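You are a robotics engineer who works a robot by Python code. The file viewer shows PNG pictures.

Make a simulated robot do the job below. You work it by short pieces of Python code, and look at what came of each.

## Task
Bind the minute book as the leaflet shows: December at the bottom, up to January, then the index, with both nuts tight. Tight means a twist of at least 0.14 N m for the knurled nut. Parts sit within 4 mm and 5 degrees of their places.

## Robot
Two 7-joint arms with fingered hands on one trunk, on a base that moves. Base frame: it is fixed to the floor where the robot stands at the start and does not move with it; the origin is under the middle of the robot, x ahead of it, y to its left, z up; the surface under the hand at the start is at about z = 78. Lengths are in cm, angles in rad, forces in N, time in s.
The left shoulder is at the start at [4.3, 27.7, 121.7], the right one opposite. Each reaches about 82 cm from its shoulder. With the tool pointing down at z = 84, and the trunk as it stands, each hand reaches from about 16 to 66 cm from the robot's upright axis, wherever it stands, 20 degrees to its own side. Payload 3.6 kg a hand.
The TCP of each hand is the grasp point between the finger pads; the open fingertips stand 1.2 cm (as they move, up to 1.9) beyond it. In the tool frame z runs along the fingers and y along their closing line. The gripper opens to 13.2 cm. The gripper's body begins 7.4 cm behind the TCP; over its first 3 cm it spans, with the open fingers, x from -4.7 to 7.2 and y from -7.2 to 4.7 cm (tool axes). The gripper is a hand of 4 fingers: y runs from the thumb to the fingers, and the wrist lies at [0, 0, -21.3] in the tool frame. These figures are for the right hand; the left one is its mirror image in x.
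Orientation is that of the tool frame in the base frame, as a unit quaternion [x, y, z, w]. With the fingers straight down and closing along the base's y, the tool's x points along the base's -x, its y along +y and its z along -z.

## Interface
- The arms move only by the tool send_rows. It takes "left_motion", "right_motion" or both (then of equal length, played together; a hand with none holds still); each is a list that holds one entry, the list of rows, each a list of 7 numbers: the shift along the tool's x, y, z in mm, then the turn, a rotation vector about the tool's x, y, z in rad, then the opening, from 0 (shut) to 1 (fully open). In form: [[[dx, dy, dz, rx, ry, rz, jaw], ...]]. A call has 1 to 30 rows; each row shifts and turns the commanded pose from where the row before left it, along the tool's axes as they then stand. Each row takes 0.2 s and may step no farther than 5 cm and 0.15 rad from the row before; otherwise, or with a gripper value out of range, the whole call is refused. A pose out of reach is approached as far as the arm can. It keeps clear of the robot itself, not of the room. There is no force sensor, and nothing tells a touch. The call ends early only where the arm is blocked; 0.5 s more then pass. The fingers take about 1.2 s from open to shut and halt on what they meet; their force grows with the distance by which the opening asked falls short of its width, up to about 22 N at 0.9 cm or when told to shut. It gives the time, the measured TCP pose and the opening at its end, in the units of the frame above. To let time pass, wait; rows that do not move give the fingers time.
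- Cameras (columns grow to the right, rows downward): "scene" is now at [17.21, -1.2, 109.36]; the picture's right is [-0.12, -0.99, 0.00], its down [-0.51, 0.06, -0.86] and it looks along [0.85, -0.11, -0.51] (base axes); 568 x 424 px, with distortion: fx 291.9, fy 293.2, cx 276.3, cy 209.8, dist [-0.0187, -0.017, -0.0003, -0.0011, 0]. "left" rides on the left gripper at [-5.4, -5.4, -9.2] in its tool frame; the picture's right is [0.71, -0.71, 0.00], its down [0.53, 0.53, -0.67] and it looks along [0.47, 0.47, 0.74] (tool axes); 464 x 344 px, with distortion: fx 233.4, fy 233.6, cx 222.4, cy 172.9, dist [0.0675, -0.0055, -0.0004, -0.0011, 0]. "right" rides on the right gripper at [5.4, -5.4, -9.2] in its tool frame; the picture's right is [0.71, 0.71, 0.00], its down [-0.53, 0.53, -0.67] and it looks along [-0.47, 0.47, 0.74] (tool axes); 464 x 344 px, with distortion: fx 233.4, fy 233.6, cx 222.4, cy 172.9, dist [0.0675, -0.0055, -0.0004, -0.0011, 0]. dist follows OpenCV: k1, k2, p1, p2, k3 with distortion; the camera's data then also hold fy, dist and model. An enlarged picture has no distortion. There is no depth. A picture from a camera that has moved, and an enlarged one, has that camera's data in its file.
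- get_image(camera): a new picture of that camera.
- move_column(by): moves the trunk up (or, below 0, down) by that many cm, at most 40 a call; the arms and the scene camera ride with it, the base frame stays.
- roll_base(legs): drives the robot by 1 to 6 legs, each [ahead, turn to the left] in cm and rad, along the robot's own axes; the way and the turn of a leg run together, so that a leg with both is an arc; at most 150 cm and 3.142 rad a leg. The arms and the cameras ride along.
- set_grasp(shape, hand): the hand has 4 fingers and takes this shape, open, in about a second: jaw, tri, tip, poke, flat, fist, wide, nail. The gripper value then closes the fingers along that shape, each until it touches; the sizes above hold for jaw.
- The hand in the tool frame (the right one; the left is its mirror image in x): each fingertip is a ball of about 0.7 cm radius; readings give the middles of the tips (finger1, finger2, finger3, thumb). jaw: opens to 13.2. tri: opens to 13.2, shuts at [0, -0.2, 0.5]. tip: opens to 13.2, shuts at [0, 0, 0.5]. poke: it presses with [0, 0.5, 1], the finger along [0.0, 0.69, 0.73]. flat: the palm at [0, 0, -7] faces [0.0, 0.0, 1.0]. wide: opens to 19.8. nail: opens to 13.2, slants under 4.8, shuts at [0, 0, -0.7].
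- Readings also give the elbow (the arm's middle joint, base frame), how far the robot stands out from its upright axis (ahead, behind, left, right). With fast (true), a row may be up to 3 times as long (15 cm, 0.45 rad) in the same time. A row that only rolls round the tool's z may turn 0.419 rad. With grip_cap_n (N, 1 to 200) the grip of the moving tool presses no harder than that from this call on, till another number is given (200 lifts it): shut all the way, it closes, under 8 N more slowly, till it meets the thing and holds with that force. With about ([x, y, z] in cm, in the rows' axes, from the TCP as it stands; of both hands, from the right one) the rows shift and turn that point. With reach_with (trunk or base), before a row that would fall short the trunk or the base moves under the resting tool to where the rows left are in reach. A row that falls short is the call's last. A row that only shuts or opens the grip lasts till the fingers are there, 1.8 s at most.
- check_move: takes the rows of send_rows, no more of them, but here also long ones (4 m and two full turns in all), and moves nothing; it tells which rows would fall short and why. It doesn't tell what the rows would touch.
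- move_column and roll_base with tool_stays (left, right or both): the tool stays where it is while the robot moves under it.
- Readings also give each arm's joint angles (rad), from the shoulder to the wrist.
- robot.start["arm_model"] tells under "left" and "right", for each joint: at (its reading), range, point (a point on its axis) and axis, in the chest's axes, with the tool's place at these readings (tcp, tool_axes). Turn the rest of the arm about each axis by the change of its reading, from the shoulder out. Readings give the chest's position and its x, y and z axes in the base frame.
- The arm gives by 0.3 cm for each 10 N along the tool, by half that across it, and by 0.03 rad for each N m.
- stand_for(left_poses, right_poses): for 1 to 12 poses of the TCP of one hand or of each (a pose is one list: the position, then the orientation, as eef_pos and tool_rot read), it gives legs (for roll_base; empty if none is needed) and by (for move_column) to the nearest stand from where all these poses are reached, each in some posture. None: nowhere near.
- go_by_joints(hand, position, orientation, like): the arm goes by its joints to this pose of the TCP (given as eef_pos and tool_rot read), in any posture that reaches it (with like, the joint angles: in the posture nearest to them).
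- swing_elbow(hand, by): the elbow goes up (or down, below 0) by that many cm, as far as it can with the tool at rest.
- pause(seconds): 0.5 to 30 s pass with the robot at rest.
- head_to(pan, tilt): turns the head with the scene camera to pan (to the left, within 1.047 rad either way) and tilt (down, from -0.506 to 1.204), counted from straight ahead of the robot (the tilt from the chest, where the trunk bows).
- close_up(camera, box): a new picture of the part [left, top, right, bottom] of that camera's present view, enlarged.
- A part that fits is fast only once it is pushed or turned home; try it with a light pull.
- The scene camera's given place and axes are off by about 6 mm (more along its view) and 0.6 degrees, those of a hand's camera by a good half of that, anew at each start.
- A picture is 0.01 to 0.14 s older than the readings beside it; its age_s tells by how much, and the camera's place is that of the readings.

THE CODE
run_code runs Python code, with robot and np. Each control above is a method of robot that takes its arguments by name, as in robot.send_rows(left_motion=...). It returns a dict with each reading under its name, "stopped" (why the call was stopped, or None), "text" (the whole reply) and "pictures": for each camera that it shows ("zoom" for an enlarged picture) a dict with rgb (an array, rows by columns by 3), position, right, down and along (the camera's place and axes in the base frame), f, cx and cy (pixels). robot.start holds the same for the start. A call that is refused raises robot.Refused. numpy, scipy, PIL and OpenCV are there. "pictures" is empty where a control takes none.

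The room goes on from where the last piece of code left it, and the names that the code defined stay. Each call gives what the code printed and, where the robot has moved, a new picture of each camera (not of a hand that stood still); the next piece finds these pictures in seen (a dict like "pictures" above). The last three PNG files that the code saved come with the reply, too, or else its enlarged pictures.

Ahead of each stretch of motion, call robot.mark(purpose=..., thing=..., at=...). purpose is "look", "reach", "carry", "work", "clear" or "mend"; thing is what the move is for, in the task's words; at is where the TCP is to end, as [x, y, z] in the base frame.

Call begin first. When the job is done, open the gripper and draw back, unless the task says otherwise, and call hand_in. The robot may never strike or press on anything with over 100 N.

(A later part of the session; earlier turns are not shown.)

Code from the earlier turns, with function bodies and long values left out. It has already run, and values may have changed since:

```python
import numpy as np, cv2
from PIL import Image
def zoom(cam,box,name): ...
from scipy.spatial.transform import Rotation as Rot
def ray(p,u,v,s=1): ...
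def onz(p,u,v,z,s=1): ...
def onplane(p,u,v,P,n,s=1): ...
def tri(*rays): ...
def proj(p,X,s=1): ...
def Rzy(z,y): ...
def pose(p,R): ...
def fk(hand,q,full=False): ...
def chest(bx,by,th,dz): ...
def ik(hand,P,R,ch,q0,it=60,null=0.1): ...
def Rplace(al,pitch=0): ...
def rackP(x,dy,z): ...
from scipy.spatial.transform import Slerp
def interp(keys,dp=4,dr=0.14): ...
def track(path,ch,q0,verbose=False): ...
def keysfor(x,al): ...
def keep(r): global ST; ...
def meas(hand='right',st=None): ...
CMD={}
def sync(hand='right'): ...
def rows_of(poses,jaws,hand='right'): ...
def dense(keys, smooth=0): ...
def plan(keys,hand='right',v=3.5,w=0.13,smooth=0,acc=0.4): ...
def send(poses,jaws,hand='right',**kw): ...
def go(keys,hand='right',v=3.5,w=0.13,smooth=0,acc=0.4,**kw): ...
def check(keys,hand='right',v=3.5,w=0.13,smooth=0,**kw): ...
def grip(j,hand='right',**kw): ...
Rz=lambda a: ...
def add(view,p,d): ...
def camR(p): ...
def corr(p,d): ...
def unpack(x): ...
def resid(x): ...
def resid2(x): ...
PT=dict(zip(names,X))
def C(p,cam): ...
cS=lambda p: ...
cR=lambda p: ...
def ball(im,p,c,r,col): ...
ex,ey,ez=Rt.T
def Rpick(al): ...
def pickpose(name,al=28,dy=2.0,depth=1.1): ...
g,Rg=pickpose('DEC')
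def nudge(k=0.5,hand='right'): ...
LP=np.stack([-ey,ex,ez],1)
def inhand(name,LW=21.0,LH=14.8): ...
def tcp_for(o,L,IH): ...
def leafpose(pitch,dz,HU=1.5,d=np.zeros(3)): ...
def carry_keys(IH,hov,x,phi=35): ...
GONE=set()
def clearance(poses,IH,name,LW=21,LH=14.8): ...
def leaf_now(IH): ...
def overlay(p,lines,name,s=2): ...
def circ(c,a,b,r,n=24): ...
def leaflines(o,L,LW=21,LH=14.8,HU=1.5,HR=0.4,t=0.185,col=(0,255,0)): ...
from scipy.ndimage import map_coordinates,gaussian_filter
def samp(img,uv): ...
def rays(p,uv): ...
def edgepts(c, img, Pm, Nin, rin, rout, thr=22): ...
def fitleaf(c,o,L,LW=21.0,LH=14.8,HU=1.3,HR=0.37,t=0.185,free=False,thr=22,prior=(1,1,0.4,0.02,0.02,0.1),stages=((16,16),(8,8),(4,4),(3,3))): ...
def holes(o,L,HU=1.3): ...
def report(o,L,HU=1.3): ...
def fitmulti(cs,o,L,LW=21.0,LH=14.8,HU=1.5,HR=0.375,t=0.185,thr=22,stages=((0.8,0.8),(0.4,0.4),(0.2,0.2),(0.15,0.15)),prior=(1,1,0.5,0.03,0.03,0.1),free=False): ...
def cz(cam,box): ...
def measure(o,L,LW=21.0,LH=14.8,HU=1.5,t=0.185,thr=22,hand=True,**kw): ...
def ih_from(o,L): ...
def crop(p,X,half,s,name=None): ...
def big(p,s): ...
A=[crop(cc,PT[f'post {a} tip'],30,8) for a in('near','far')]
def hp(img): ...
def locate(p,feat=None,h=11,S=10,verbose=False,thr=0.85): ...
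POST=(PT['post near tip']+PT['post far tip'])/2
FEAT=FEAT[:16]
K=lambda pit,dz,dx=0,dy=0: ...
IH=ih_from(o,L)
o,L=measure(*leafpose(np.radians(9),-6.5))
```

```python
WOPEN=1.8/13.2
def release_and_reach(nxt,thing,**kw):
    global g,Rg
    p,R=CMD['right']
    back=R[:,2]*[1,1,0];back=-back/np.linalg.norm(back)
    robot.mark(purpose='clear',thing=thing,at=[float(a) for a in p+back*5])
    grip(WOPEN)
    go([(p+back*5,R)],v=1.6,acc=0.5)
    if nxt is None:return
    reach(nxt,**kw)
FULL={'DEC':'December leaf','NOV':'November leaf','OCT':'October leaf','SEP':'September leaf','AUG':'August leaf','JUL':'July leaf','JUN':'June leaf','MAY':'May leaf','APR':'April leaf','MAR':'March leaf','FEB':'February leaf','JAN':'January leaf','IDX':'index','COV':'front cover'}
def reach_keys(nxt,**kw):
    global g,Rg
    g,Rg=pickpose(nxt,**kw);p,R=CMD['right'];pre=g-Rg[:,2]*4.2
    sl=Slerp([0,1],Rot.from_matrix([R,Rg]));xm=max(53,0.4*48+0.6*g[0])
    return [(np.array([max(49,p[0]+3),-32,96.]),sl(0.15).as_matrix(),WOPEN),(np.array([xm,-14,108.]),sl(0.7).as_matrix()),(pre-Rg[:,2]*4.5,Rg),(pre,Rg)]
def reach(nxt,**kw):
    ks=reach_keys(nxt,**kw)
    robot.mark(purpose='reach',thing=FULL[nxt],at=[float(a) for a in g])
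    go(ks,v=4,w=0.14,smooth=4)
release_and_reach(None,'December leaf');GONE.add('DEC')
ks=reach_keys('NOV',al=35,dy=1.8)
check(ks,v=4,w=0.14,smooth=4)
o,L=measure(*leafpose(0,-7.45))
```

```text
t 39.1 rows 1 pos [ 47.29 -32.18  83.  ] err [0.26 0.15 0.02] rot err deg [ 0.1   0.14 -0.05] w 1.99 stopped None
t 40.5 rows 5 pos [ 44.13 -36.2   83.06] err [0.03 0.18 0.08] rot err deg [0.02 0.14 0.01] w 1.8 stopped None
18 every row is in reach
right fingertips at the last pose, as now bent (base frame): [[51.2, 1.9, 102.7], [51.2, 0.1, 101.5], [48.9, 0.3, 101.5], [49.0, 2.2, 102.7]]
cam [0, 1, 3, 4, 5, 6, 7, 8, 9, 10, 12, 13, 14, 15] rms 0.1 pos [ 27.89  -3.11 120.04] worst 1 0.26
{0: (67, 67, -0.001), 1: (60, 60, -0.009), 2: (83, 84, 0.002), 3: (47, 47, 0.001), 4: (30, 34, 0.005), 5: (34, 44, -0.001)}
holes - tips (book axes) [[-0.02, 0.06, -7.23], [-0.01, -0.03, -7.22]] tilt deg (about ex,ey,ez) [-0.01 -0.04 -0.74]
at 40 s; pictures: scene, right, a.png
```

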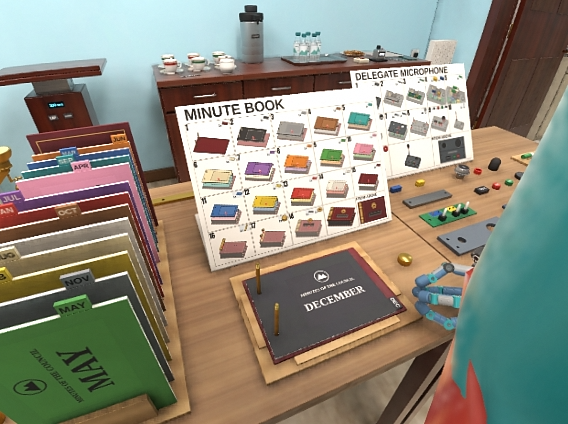

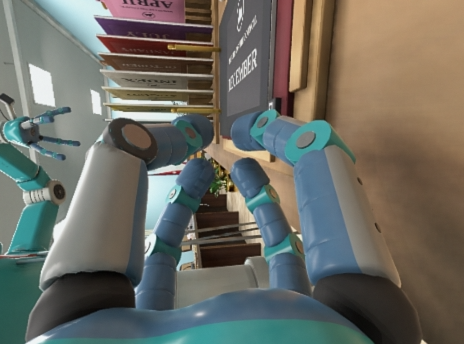

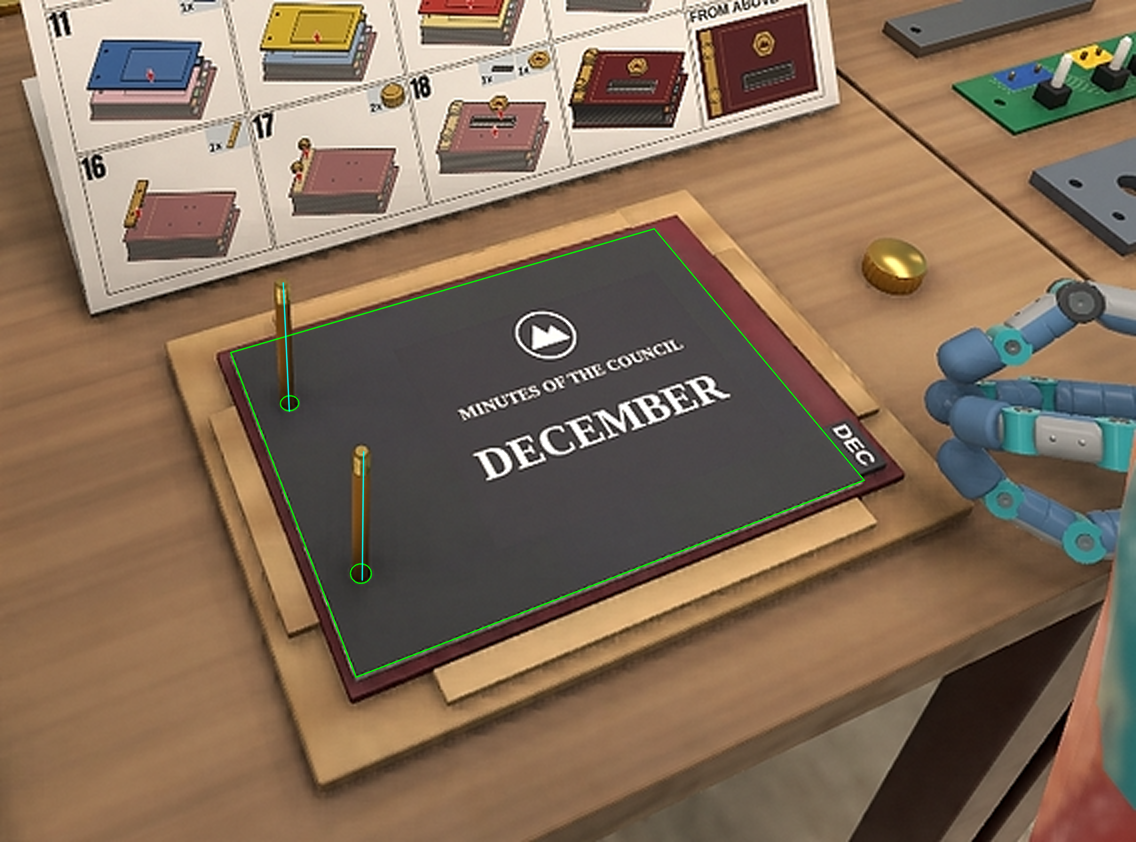

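```python
TIPT={}
for a,q,uv,rad in (('near',A[0],(247,272),11),('far',A[1],(257,269),9.5)):
    u=(np.array(uv)+0.5)/9-0.5;gy,gx=np.mgrid[-12:13,-12:13]
    TIPT[a]=(samp(q['rgb'].astype(np.float32),np.stack([u[0]+gx,u[1]+gy],-1)),np.hypot(gx,gy*1.15)<=rad)
def retips(show=False):
    global POST,LP,bx,by
    dS=locate(cz('scene',[215,195,435,395]));c=corr(C(cz('scene',[222,250,316,320]),'S'),dS);img=gaussian_filter(c['rgb'].astype(np.float32),(.5,.5,0));ims=[]
    for a in('near','far'):
        T,m=TIPT[a];k=f'post {a} tip';u0=proj(c,PT[k])[0];gy,gx=np.mgrid[-12:13,-12:13];t=T[m];t=t-t.mean(0);t/=np.linalg.norm(t)
        def sc(u):
            w=samp(img,np.stack([u[0]+gx[m],u[1]+gy[m]],-1));w=w-w.mean(0);return (w*t).sum()/np.linalg.norm(w)
        best=max(((sc(u0+[i,j]),i,j) for i in range(-10,11) for j in range(-10,11)));u1=u0+best[1:]
        best=max(((sc(u1+[i,j]),i,j) for i in np.arange(-1,1.01,.2) for j in np.arange(-1,1.01,.2)));u1=u1+best[1:]
        X=onz(c,*u1,PT[k][2]);print(a,'tip moved',(X-PT[k])[:2],'score',round(best[0],2))
        if best[0]>0.7:PT[k]=X
        if show:
            q=crop(c,PT[k],30,9);im=big(q,9).copy();cv2.circle(im,tuple(proj(q,PT[k],9)[0].round().astype(int).tolist()),3,(255,0,0),-1);ims.append(im)
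    if show:Image.fromarray(np.hstack(ims)).save('b.png')
    POST=(PT['post near tip']+PT['post far tip'])/2;dv=PT['post far tip']-PT['post near tip'];print('spacing',np.linalg.norm(dv).round(3),'dir',np.arctan2(dv[1],dv[0]).round(4))
    bx=dv/np.linalg.norm(dv);by=np.cross(ez,bx);LP=np.stack([-by,bx,ez],1)
retips(True)
reach('NOV',al=35,dy=1.8)
def centring():
    p=cz('right',[150,70,300,215]);Image.fromarray(big(p,2)).save('c.png');return p
v1=centring()
```

```text
near tip moved [0.01 0.04] score 0.92
far tip moved [0.02 0.04] score 0.49
spacing 7.987 dir -0.0568
t 44.4 rows 18 pos [ 49.98   0.67 102.6 ] err [-0.02  0.02  0.16] rot err deg [0.09 0.1  0.2 ] w 1.8 stopped None
at 44 s; pictures: scene, right, b.png, c.png
```

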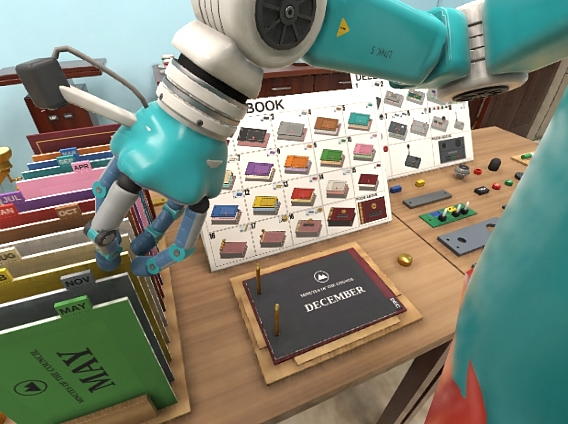

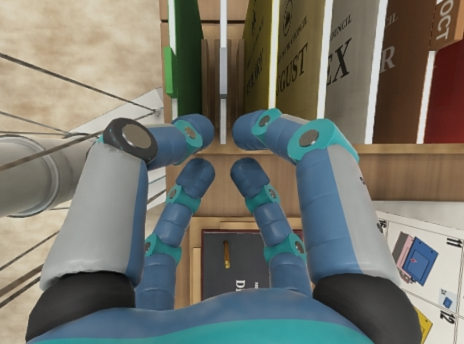

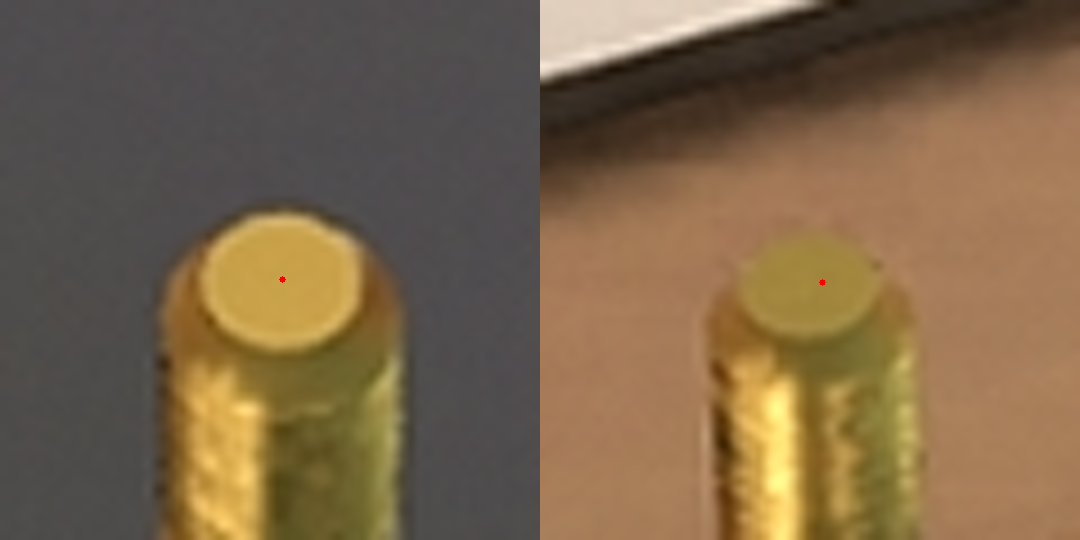

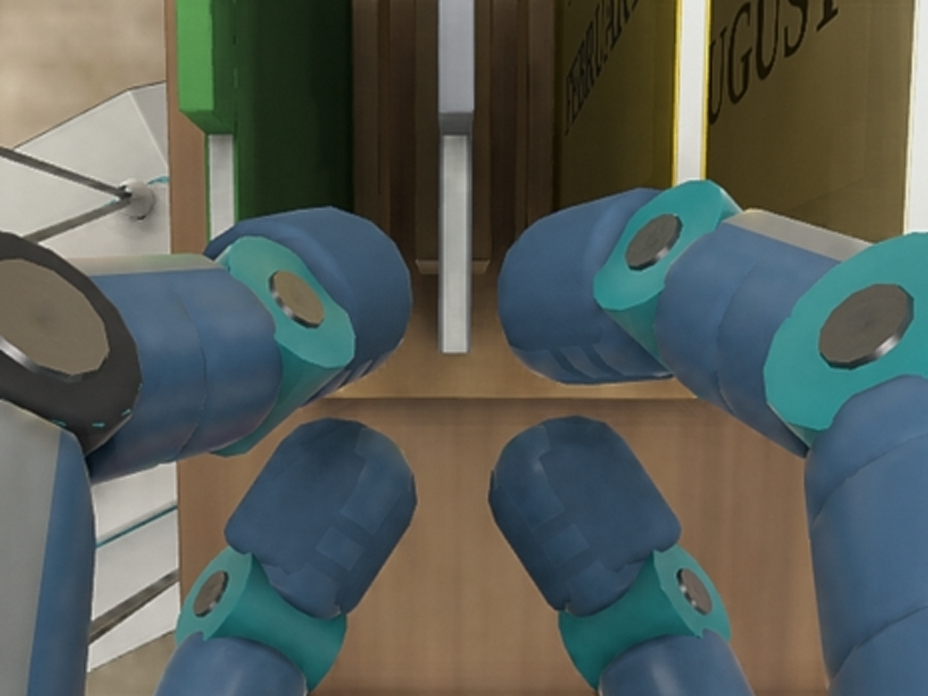

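```python
PT['post far tip']=PT['post far tip']+[0.02,0.04,0]
dS=locate(cz('scene',[215,195,435,395]));c=corr(C(cz('scene',[222,250,316,320]),'S'),dS);gy,gx=np.mgrid[-12:13,-12:13];u=proj(c,PT['post far tip'])[0]
TIPT['far']=(samp(c['rgb'].astype(np.float32),np.stack([u[0]+gx,u[1]+gy],-1)),np.hypot(gx,gy)<=12)
retips(True)
def take(name):
    global IH0
    nudge(0.5)
    go([(g,Rg,WOPEN)],v=1.8,acc=0.5);grip(0.0)
    nudge(0.5)
    IH0=inhand(name) if name!='COV' else inhand(name,23.4,15.8)
    print(ST['right_fingertips'])
def slipped(IH0,yaw,droop=0.0):
    # leaf turned about the pinch by yaw (deg) about its normal
    n=IH0[1][:,2];Q=Rot.from_rotvec(n*np.radians(yaw)).as_matrix();c=np.array([0,0,0.45])
    return c+Q@(IH0[0]-c),Q@IH0[1]
def carry_keys(hov,phi=15,lift=23.0,dy=3):
    g,Rg=CMD['right']
    R2=Rot.from_rotvec(ex*np.radians(phi)).as_matrix()@Rg
    sl=Slerp([0,1],Rot.from_matrix([R2,hov[1]]))
    k1=(g+ez*7,Rg);k2=(g+ez*lift-ey*dy,R2)
    k2b=(np.array([max(55,0.5*g[0]+0.5*55),-12,g[2]+lift-1.5]),sl(0.35).as_matrix())
    k3=(np.array([54,-27,108.]),sl(0.8).as_matrix())
    return [k1,k2,k2b,k3,(hov[0]+ez*4,hov[1]),hov]
def yawtorque(po,IH):
    r=IH[0]+IH[1][:,0]*10.5-[0,0,.45]
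    return np.array([np.cross(r,R.T@-ez)@IH[1][:,2] for p,R in po]).round(1)
take('NOV')
IH=slipped(IH0,3);hov=tcp_for(*leafpose(np.radians(9),1.6),IH)
keys=carry_keys(hov)
po,ja=plan(keys,v=4,w=0.13,smooth=4);print(len(po),clearance(po,IH,'NOV'),yawtorque(po,IH))
check(keys,v=4,smooth=4)
```

```text
near tip moved [ 0.01 -0.  ] score 0.92
far tip moved [0. 0.] score 1.0
spacing 7.993 dir -0.0517
t 46.4 rows 4 pos [50.35  2.94 99.02] err [ 0.23 -0.12  0.02] rot err deg [ 0.17 -0.11  0.14] w 1.8 stopped None
t 47.6 rows 1 pos [50.37  2.93 99.  ] err [ 0.25 -0.13 -0.  ] rot err deg [0.21 0.17 0.12] w 0.73 stopped None
[[0.79, 0.03, 0.5], [0.05, 0.83, 0.4], [-0.82, -0.05, 0.4], [-0.05, -0.85, 0.38]]
24 {'leaves': (2.5, 7), 'rack': (9.0, 0), 'leaflet': (10.3, 23), 'hand-leaflet': (21.9, 23), 'posts': (1.7, 23), 'ymax': (-16.9, 5), 'xmin': (45.3, 22)} [5.2 5.2 5.5 6.  6.6 7.1 7.8 8.2 8.4 8.4 8.4 8.2 7.8 7.4 6.8 6.1 5.3 4.4 3.5 2.7 1.9 1.2 0.9 0.9]
24 right hand would fall short: row 7, 8 (row 7: joint 4 at its end (1 is at the shoulder); short by 1.1 cm and 0.035 rad; another posture of the arm reaches the last pose; with reach_with the robot looks for a place from which the rows are in reach)
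right fingertips at the last pose, as now bent (base frame): [[47.4, -31.9, 90.7], [46.6, -31.2, 90.6], [46.6, -31.0, 91.7], [47.4, -31.7, 91.8]]
at 48 s; pictures: scene, right, b.png
```

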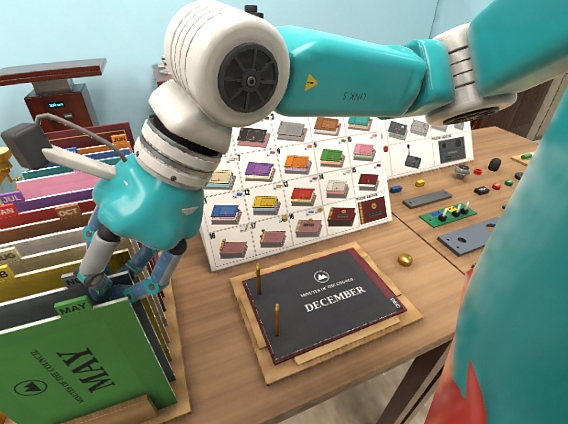

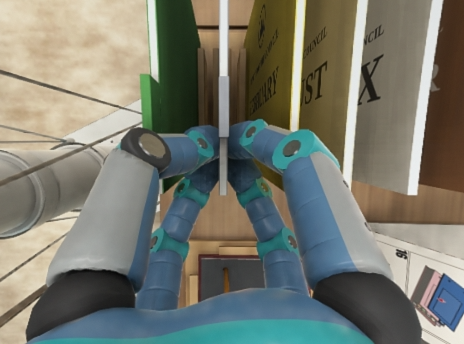

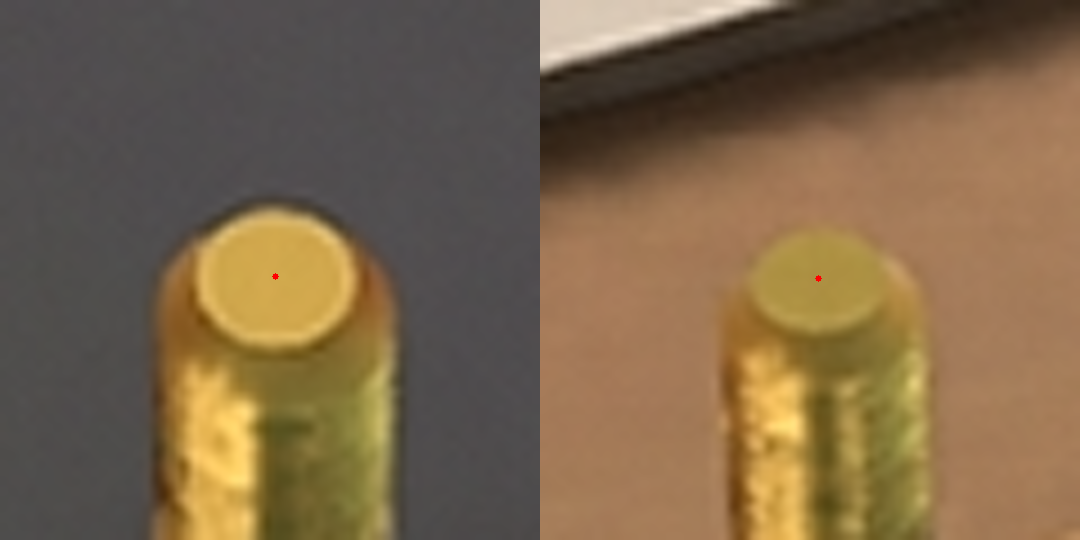

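```python
def carry_keys(hov,phi=0,lift=24.0,dy=0,xm=58,f2=0.3):
    g,Rg=CMD['right']
    R2=Rot.from_rotvec(ex*np.radians(phi)).as_matrix()@Rg
    sl=Slerp([0,1],Rot.from_matrix([R2,hov[1]]))
    k1=(g+ez*7,Rg);k2=(g+ez*lift-ey*dy,R2)
    k2b=(np.array([max(xm,0.5*g[0]+0.5*55),-11,g[2]+lift-2.5]),sl(f2).as_matrix())
    k3=(np.array([55,-27,107.]),sl(0.8).as_matrix())
    return [k1,k2,k2b,k3,(hov[0]+ez*3,hov[1]),hov]
keys=carry_keys(hov)
po,ja=plan(keys,v=4,w=0.13,smooth=4);print(len(po),clearance(po,IH,'NOV'),yawtorque(po,IH))
check(keys,v=4,smooth=4)
```

```text
25 {'leaves': (1.5, 8), 'rack': (9.0, 0), 'leaflet': (10.3, 24), 'hand-leaflet': (21.9, 24), 'posts': (1.7, 24), 'ymax': (-16.4, 0), 'xmin': (45.3, 23)} [5.2 5.2 5.2 5.2 5.2 5.2 5.5 6.1 6.5 6.9 7.1 7.2 7.1 6.9 6.6 6.2 5.7 5.  4.3 3.5 2.8 2.  1.3 0.9 0.9]
25 every row is in reach
right fingertips at the last pose, as now bent (base frame): [[47.4, -31.9, 90.7], [46.5, -31.2, 90.6], [46.5, -31.0, 91.7], [47.4, -31.7, 91.8]]
at 48 s; pictures: scene
```

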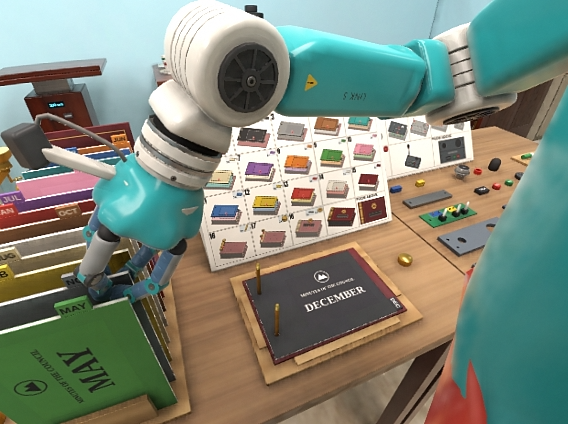

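```python
robot.mark(purpose='carry',thing='November leaf',at=[47,-32,83])
go(carry_keys(hov,lift=25),v=4,smooth=4)
def measure2(o,L,**kw):
    # coarse search over yaw slip first
    return measure(o,L,**kw)
o,L=measure(*leafpose(np.radians(9),1.6))
```

```text
t 53.1 rows 25 pos [ 46.99 -31.78  91.4 ] err [0.18 0.2  0.23] rot err deg [-0.29  0.12  0.02] w 0.67 stopped None
cam [0, 1, 2, 4, 5, 6, 7, 8, 9, 10, 12, 13, 14] rms 0.08 pos [ 27.89  -3.16 120.02] worst 1 0.15
{0: (65, 66, -0.011), 1: (50, 50, 0.001), 2: (74, 76, -0.0), 3: (43, 45, -0.001), 4: (37, 37, -0.003), 5: (38, 39, -0.004)}
holes - tips (book axes) [[-0.2, -0.0, 1.48], [-0.2, 0.05, 1.54]] tilt deg (about ex,ey,ez) [-9.52 -0.46  0.37]
at 53 s; pictures: scene, right, a.png
```

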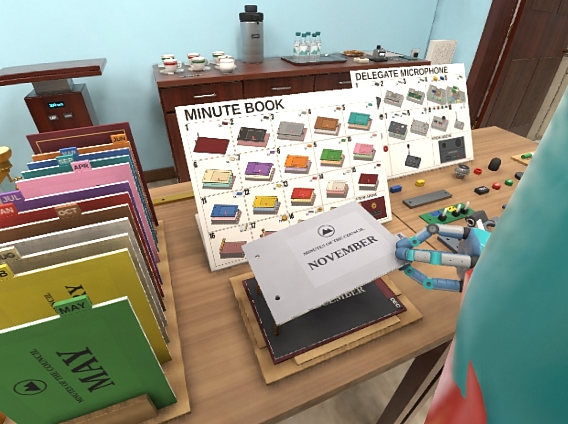

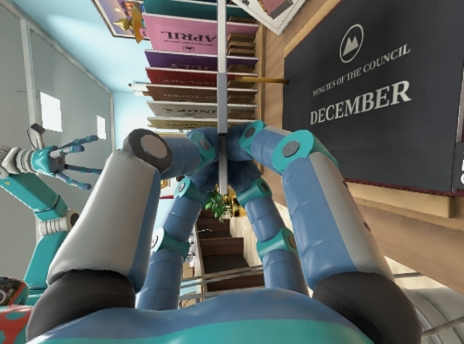

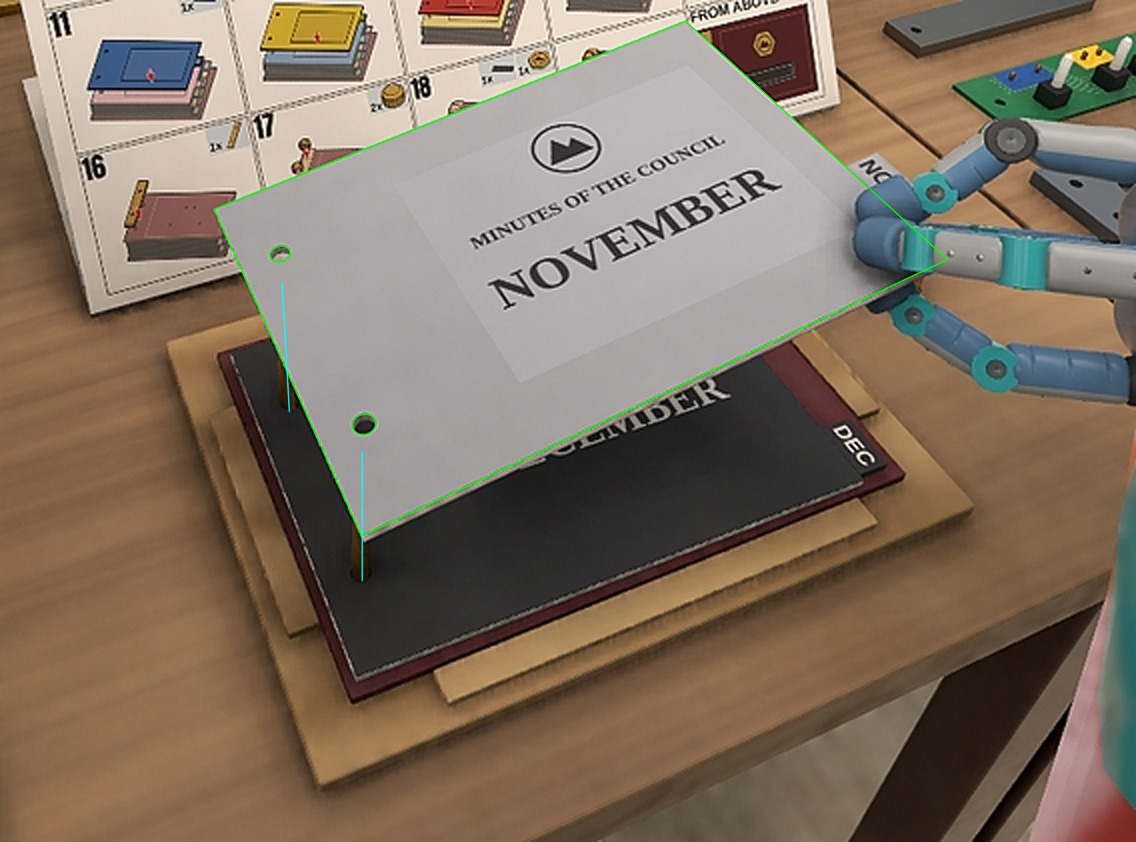

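```python
def K(pit,dz,dx=0,dy=0,HU=1.5): return tcp_for(*leafpose(np.radians(pit),dz,HU,d=ex*dx+ey*dy),IH)
IH=ih_from(o,L)
go([K(10,0.7,0.01,0.03),K(10,-1.5,0.01,0.03)],v=0.6,acc=0.6)
o,L=measure(*leafpose(np.radians(9),-1.2))
```

```text
t 54.6 rows 6 pos [ 46.91 -31.86  88.5 ] err [-0.01  0.05  0.14] rot err deg [ 0.11 -0.23 -0.3 ] w 0.72 stopped None
cam [0, 1, 2, 4, 5, 6, 7, 9, 10, 12, 13, 14] rms 0.09 pos [ 27.89  -3.12 120.04] worst 0 0.2
{0: (66, 66, -0.006), 1: (51, 51, -0.0), 2: (75, 76, 0.001), 3: (42, 42, 0.001), 4: (25, 36, 0.012), 5: (31, 45, 0.012)}
holes - tips (book axes) [[-0.02, 0.04, -0.98], [-0.02, -0.05, -0.81]] tilt deg (about ex,ey,ez) [-8.46 -1.15 -0.72]
at 55 s; pictures: scene, right, a.png
```

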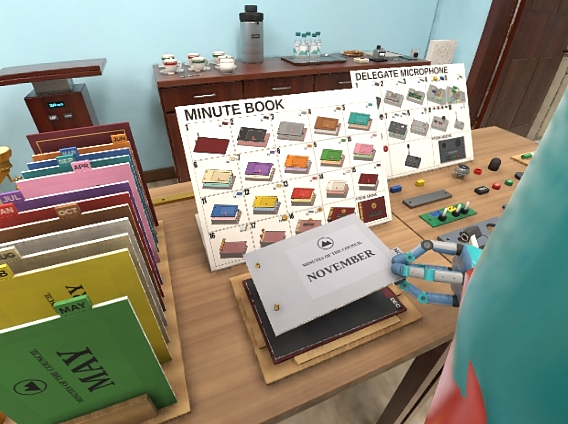

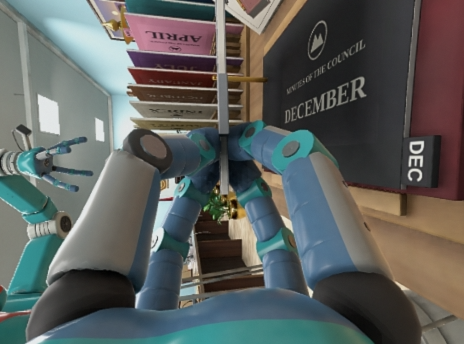

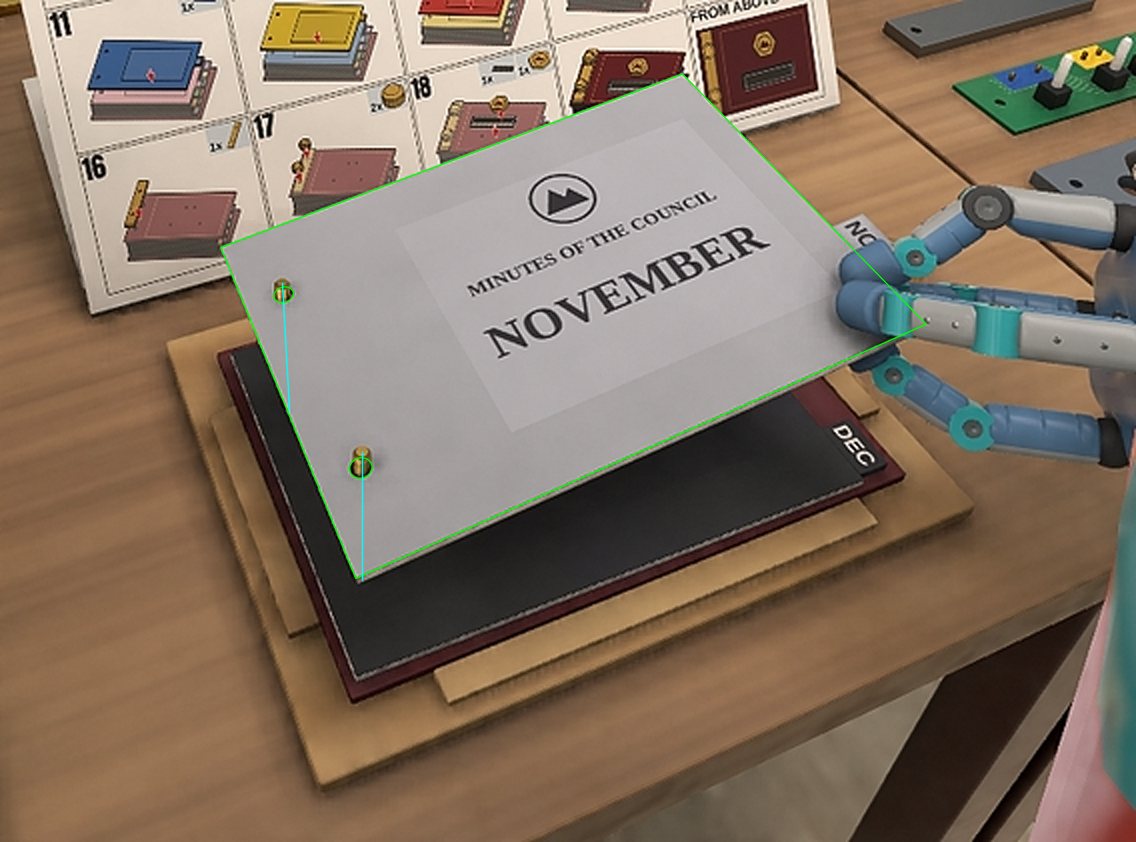

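```python
def lateral_fix(o,L,dx=0.0,dy=0.03,gain=1.0,HU=1.5):
    # shift the in-hand model by the measured sideways error only (not the flex)
    global IH
    oe,Le=CMD['right'][0]+CMD['right'][1]@IH[0],CMD['right'][1]@IH[1]
    He=holes(oe,Le,HU);Hm=holes(o,L,HU)
    a=lambda H:np.arctan2(*(H[1]-H[0])[[1,0]])
    Q=Rz(gain*(a(Hm)-a(He)));c=He.mean(0);d=gain*(Hm.mean(0)-c)*[1,1,0]
    IH=ih_from(c+d+Q@(oe-c),Q@Le)
lateral_fix(o,L)
go([K(10,-1.4,0.01,0.03),K(9.5,-2.2,0.01,0.03)],v=0.5,acc=0.6)
o,L=measure(*leafpose(np.radians(9),-1.6))
```

```text
t 55.7 rows 4 pos [ 47.09 -31.9   87.69] err [-0.06  0.08  0.19] rot err deg [-0.14 -0.16 -0.1 ] w 0.72 stopped None
cam [0, 1, 2, 4, 5, 6, 7, 9, 10, 12, 13, 14] rms 0.07 pos [ 27.91  -3.09 120.04] worst 1 0.14
{0: (67, 67, -0.007), 1: (51, 51, -0.0), 2: (72, 79, 0.0), 3: (41, 42, -0.0), 4: (30, 35, 0.012), 5: (36, 40, 0.003)}
holes - tips (book axes) [[-0.03, -0.04, -2.03], [-0.02, -0.02, -1.95]] tilt deg (about ex,ey,ez) [-9.09 -0.58  0.1 ]
at 56 s; pictures: scene, right, a.png
```

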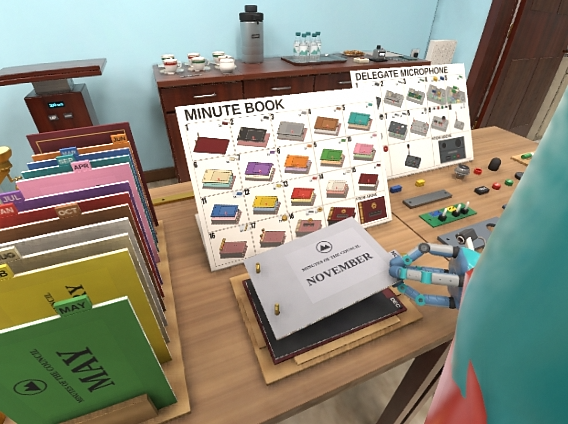

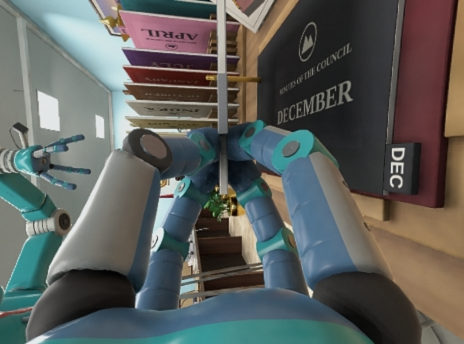

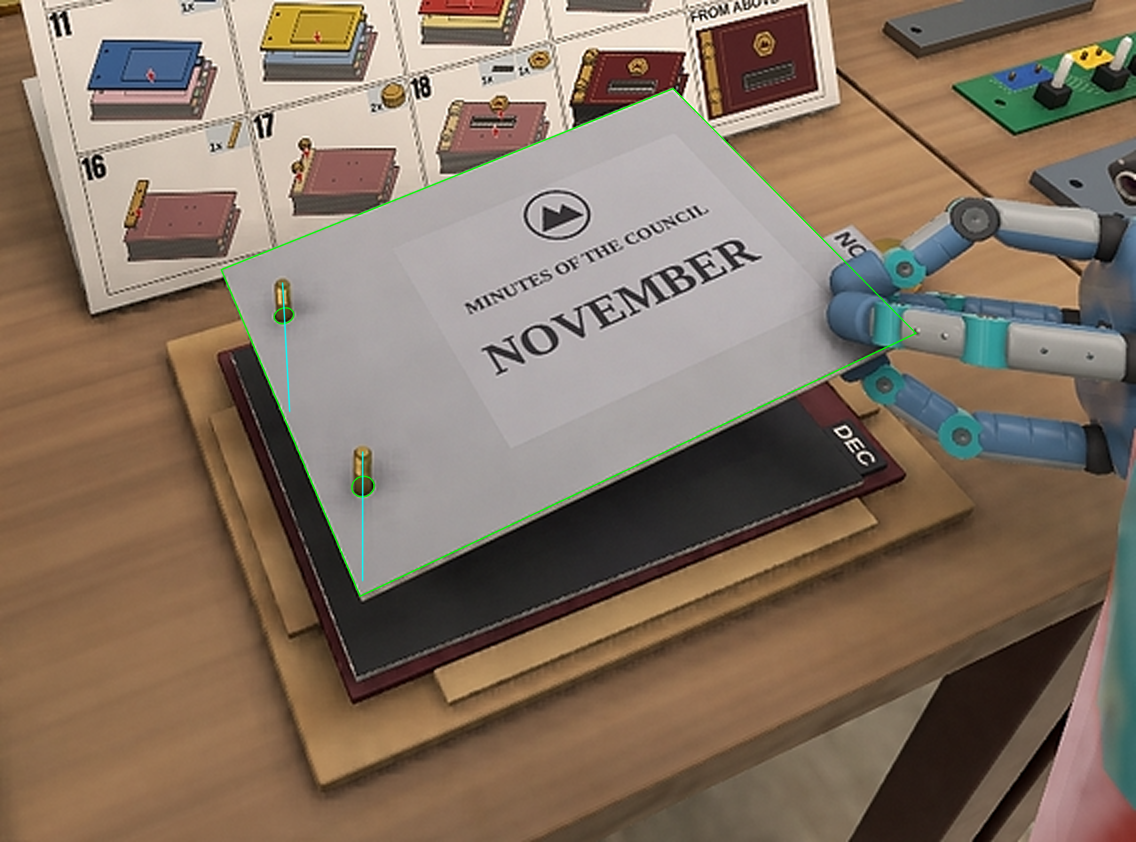

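```python
TOP=-7.22   # middle of the top leaf, from the post tips
def finish(name,nxt,**kw):
    global TOP,o,L
    lateral_fix(o,L,gain=0.7)
    go([K(9,TOP+0.38+0.55)],v=1.5,acc=0.5)
    p,R=CMD['right'];back=R[:,2]*[1,1,0];back=-back/np.linalg.norm(back)
    robot.mark(purpose='clear',thing=FULL[name],at=[float(a) for a in p+back*4.5])
    grip(WOPEN);go([(p+back*4.5,R)],v=1.8,acc=0.5);GONE.add(name)
    o,L=measure(*leafpose(0,TOP+0.38));z=holes(o,L,1.5)[:,2].mean()-POST[2]
    tilt=np.degrees(np.arccos(L[2,2]));print('rise',round(z-TOP,2),'tilt',round(tilt,2))
    if abs(z-TOP-0.38)>0.25 or tilt>1: raise RuntimeError('leaf not flat')
    TOP=0.5*(z+TOP+0.38);retips()
    if nxt: reach(nxt,**kw);centring()
finish('NOV','OCT',al=30,dy=1.9)
```

```text
t 57.0 rows 4 pos [ 47.09 -31.83  83.31] err [-0.04  0.15  0.06] rot err deg [-0.36 -0.25 -0.11] w 0.72 stopped None
t 58.1 rows 1 pos [ 47.07 -31.87  83.34] err [-0.06  0.11  0.09] rot err deg [-0.22 -0.31 -0.17] w 1.56 stopped None
t 60.0 rows 4 pos [ 44.21 -35.13  83.43] err [0.04 0.24 0.18] rot err deg [-0.15 -0.44 -0.1 ] w 1.69 stopped None
cam [0, 1, 3, 4, 5, 6, 7, 8, 9, 10, 12, 13, 14, 15] rms 0.08 pos [ 27.89  -3.12 120.05] worst 15 0.17
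{0: (67, 69, 0.005), 1: (60, 60, 0.0), 2: (84, 84, 0.0), 3: (43, 43, -0.001), 4: (36, 41, 0.006), 5: (36, 47, -0.0)}
holes - tips (book axes) [[0.04, -0.1, -6.84], [0.04, 0.0, -6.85]] tilt deg (about ex,ey,ez) [-0.02  0.07  0.75]
rise 0.37 tilt 0.07
near tip moved [-0.03 -0.01] score 0.46
far tip moved [-0.01 -0.02] score 0.93
spacing 7.986 dir -0.0541
t 64.3 rows 19 pos [ 61.67   1.04 102.44] err [-0.01  0.54 -0.22] rot err deg [-0.01  0.13 -0.02] w 1.69 stopped None
at 64 s; pictures: scene, right, a.png, c.png
```

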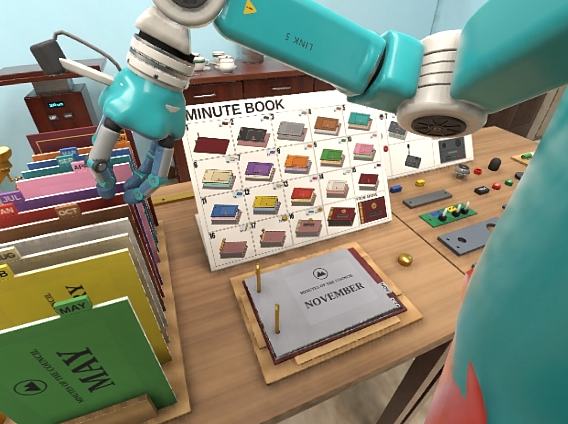

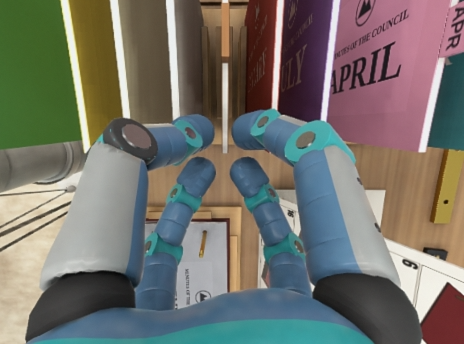

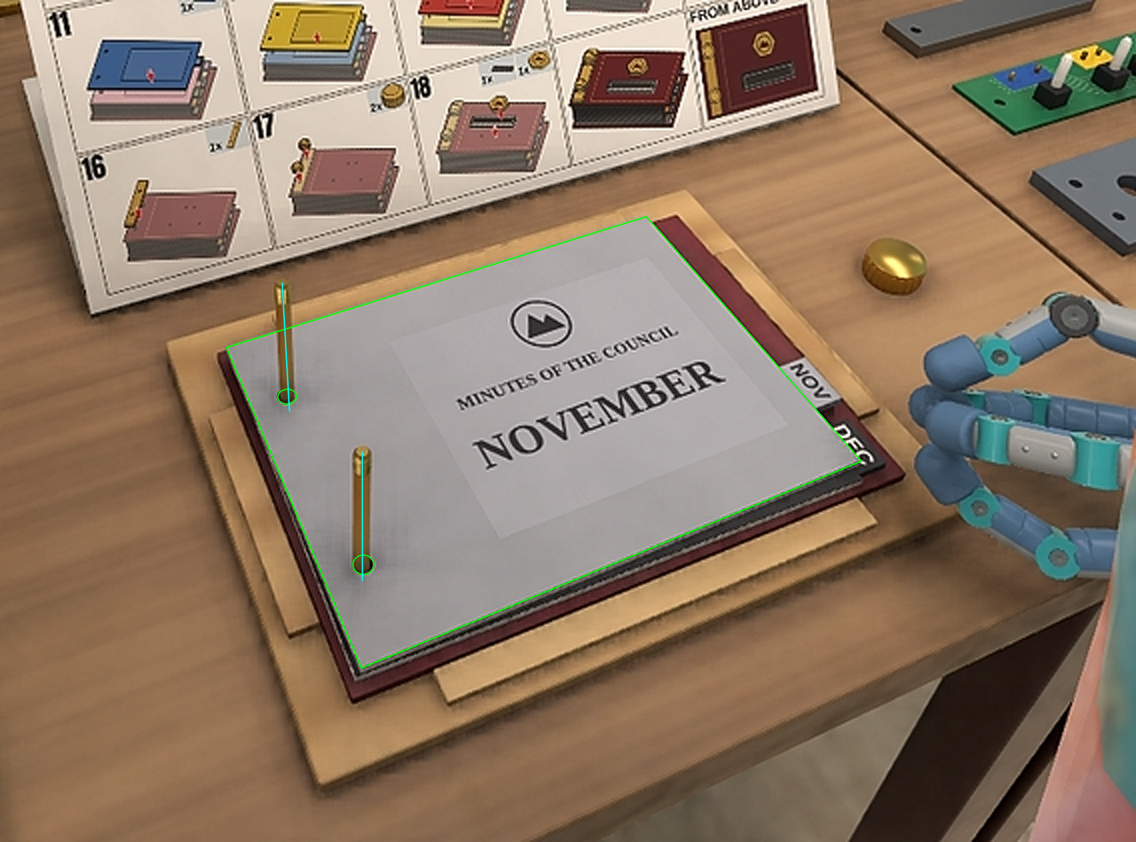

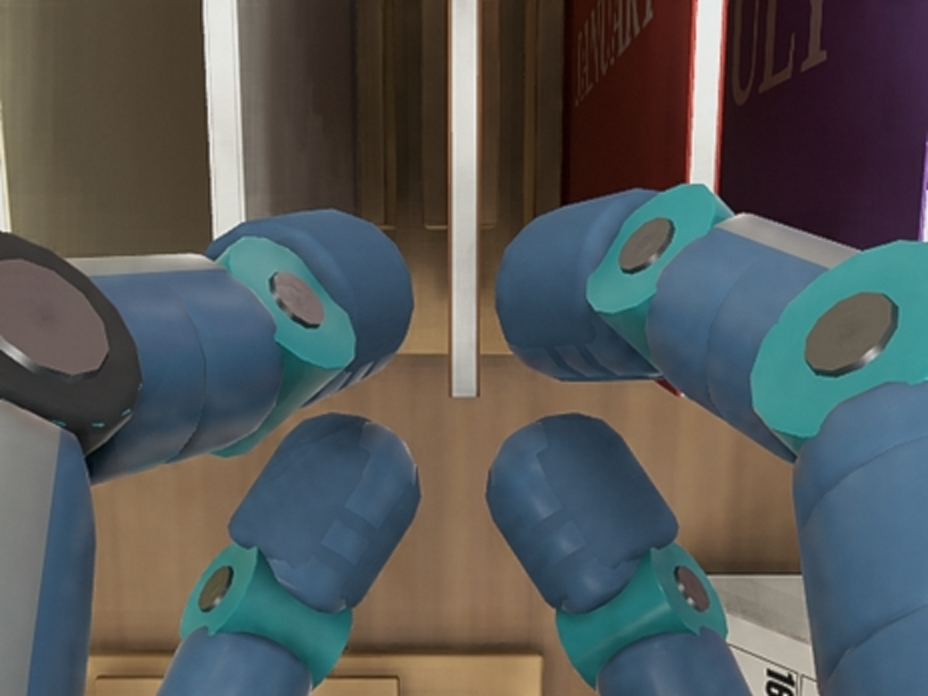

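```python
gy,gx=np.mgrid[-12:13,-12:13];rr=np.hypot(gx,gy*1.15)
TIPT['near']=(TIPT['near'][0],(rr<=8.0)|((gy>=2)&(rr<=12)))
retips(True)
def carry(name,slip=3.3,LW=21.0,LH=14.8,HU=1.5,**kw):
    global IH,o,L,hov
    IH=slipped(IH0,slip);hov=tcp_for(*leafpose(np.radians(9.5),1.5,HU),IH)
    keys=carry_keys(hov,**kw);po,ja=plan(keys,v=4,w=0.13,smooth=4);cl=clearance(po,IH,name,LW,LH);print(len(po),cl)
    ix=np.unique(np.linspace(0,len(po)-1,min(30,len(po))).round().astype(int))
    r=robot.check_move(right_motion=[rows_of([po[i] for i in ix],[ja[i] for i in ix])])
    if not r['text'].startswith('every row') or cl['leaves'][0]<1.8 or cl['leaflet'][0]<3 or cl['hand-leaflet'][0]<0.5: print(r['text']);raise RuntimeError('path')
    robot.mark(purpose='carry',thing=FULL[name],at=[47,-32,round(float(POST[2]+TOP+3.8),1)])
    send(po,ja)
    o,L=measure(*leafpose(np.radians(9.5),1.5,HU),LW=LW,LH=LH,HU=HU)
g=g+ex*0.08
take('OCT')
carry('OCT',lift=24,phi=8,dy=1.5)
```

```text
near tip moved [-0.01 -0.01] score 0.56
far tip moved [0. 0.] score 0.95
spacing 7.986 dir -0.0541
t 65.8 rows 4 pos [61.82  2.7  99.14] err [-0.04  0.1   0.11] rot err deg [-0.28 -0.09 -0.08] w 1.69 stopped None
t 67.1 rows 1 pos [61.79  2.66 99.13] err [-0.07  0.06  0.1 ] rot err deg [-0.37 -0.1  -0.19] w 0.63 stopped None
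[[0.84, 0.06, 0.54], [-0.01, 0.8, 0.34], [-0.79, -0.04, 0.5], [-0.03, -0.8, 0.36]]
24 {'leaves': (1.4, 7), 'rack': (9.0, 0), 'leaflet': (10.3, 23), 'hand-leaflet': (15.5, 0), 'posts': (1.6, 23), 'ymax': (-15.8, 0), 'xmin': (45.3, 23)}
every row is in reach
right fingertips at the last pose, as now bent (base frame): [[47.7, -32.1, 90.7], [46.8, -31.5, 90.6], [46.8, -31.3, 91.8], [47.7, -32.0, 91.9]]
Traceback (most recent call last):
  File "code47", line 16, in <module>
    carry('OCT',lift=24,phi=8,dy=1.5)
    ~~~~~^^^^^^^^^^^^^^^^^^^^^^^^^^^^
  File "code47", line 10, in carry
    if not r['text'].startswith('every row') or cl['leaves'][0]<1.8 or cl['leaflet'][0]<3 or cl['hand-leaflet'][0]<0.5: print(r['text']);raise RuntimeError('path')
                                                                                                                                         ^^^^^^^^^^^^^^^^^^^^^^^^^^
RuntimeError: path
at 67 s; pictures: scene, right, b.png
```

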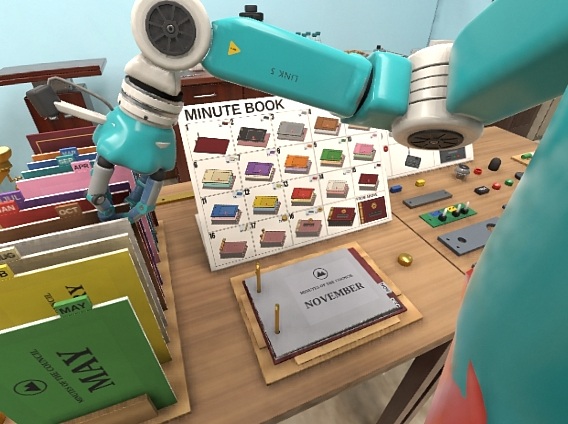

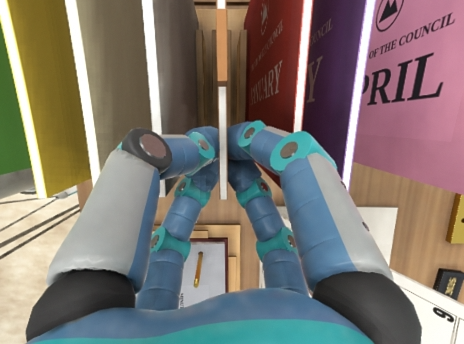

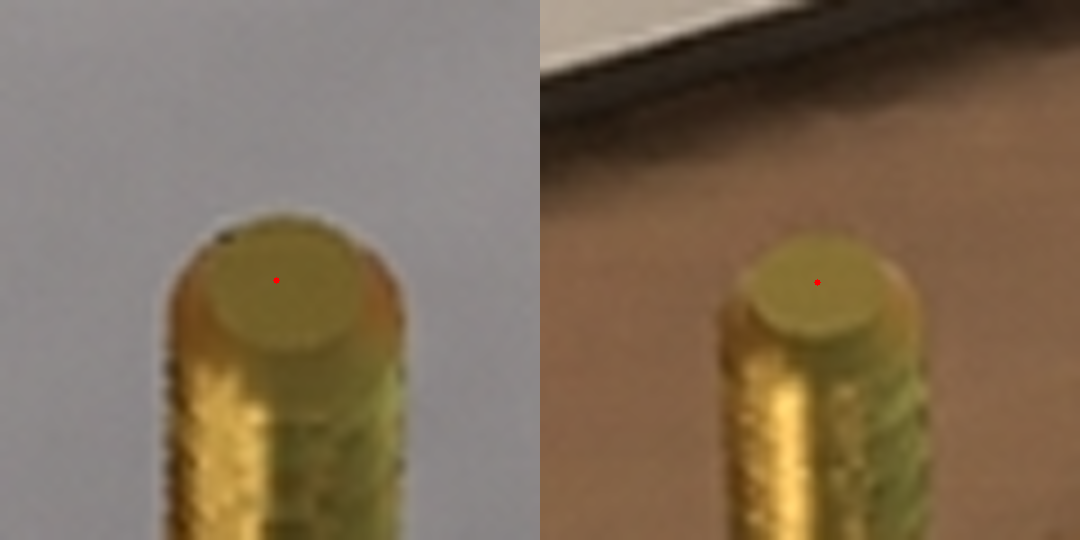

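```python
PT['post near tip']=PT['post near tip']+[-0.01,-0.022,0]
_retips=retips
def retips(show=False):
    global POST,LP
    n0,f0=PT['post near tip'].copy(),PT['post far tip'].copy();_retips(show)
    if np.allclose(n0,PT['post near tip']): PT['post near tip']=n0+PT['post far tip']-f0
    POST=(PT['post near tip']+PT['post far tip'])/2;dv=PT['post far tip']-PT['post near tip'];bx=dv/np.linalg.norm(dv);LP=np.stack([-np.cross(ez,bx),bx,ez],1)
retips()
carry('OCT',lift=25.5,phi=8,dy=1.5)
```

```text
near tip moved [0.33 0.12] score 0.36
far tip moved [ 0.01 -0.  ] score 0.97
spacing 8.001 dir -0.0516
25 {'leaves': (2.7, 5), 'rack': (9.0, 0), 'leaflet': (10.3, 24), 'hand-leaflet': (15.4, 0), 'posts': (1.6, 24), 'ymax': (-15.8, 0), 'xmin': (45.3, 23)}
t 72.6 rows 25 pos [ 47.04 -32.11  91.51] err [ 0.01 -0.06  0.18] rot err deg [-0.16 -0.09  0.3 ] w 0.62 stopped None
cam [0, 1, 2, 4, 5, 6, 7, 8, 9, 10, 12, 13, 14] rms 0.1 pos [ 27.89  -3.12 119.94] worst 4 0.21
{0: (68, 68, 0.001), 1: (51, 51, 0.002), 2: (75, 75, 0.001), 3: (40, 40, -0.002), 4: (36, 36, 0.002), 5: (48, 48, 0.002)}
holes - tips (book axes) [[-0.34, -0.29, 1.53], [-0.33, -0.22, 1.64]] tilt deg (about ex,ey,ez) [-10.24  -0.79   0.43]
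at 73 s; pictures: scene, right, a.png
```

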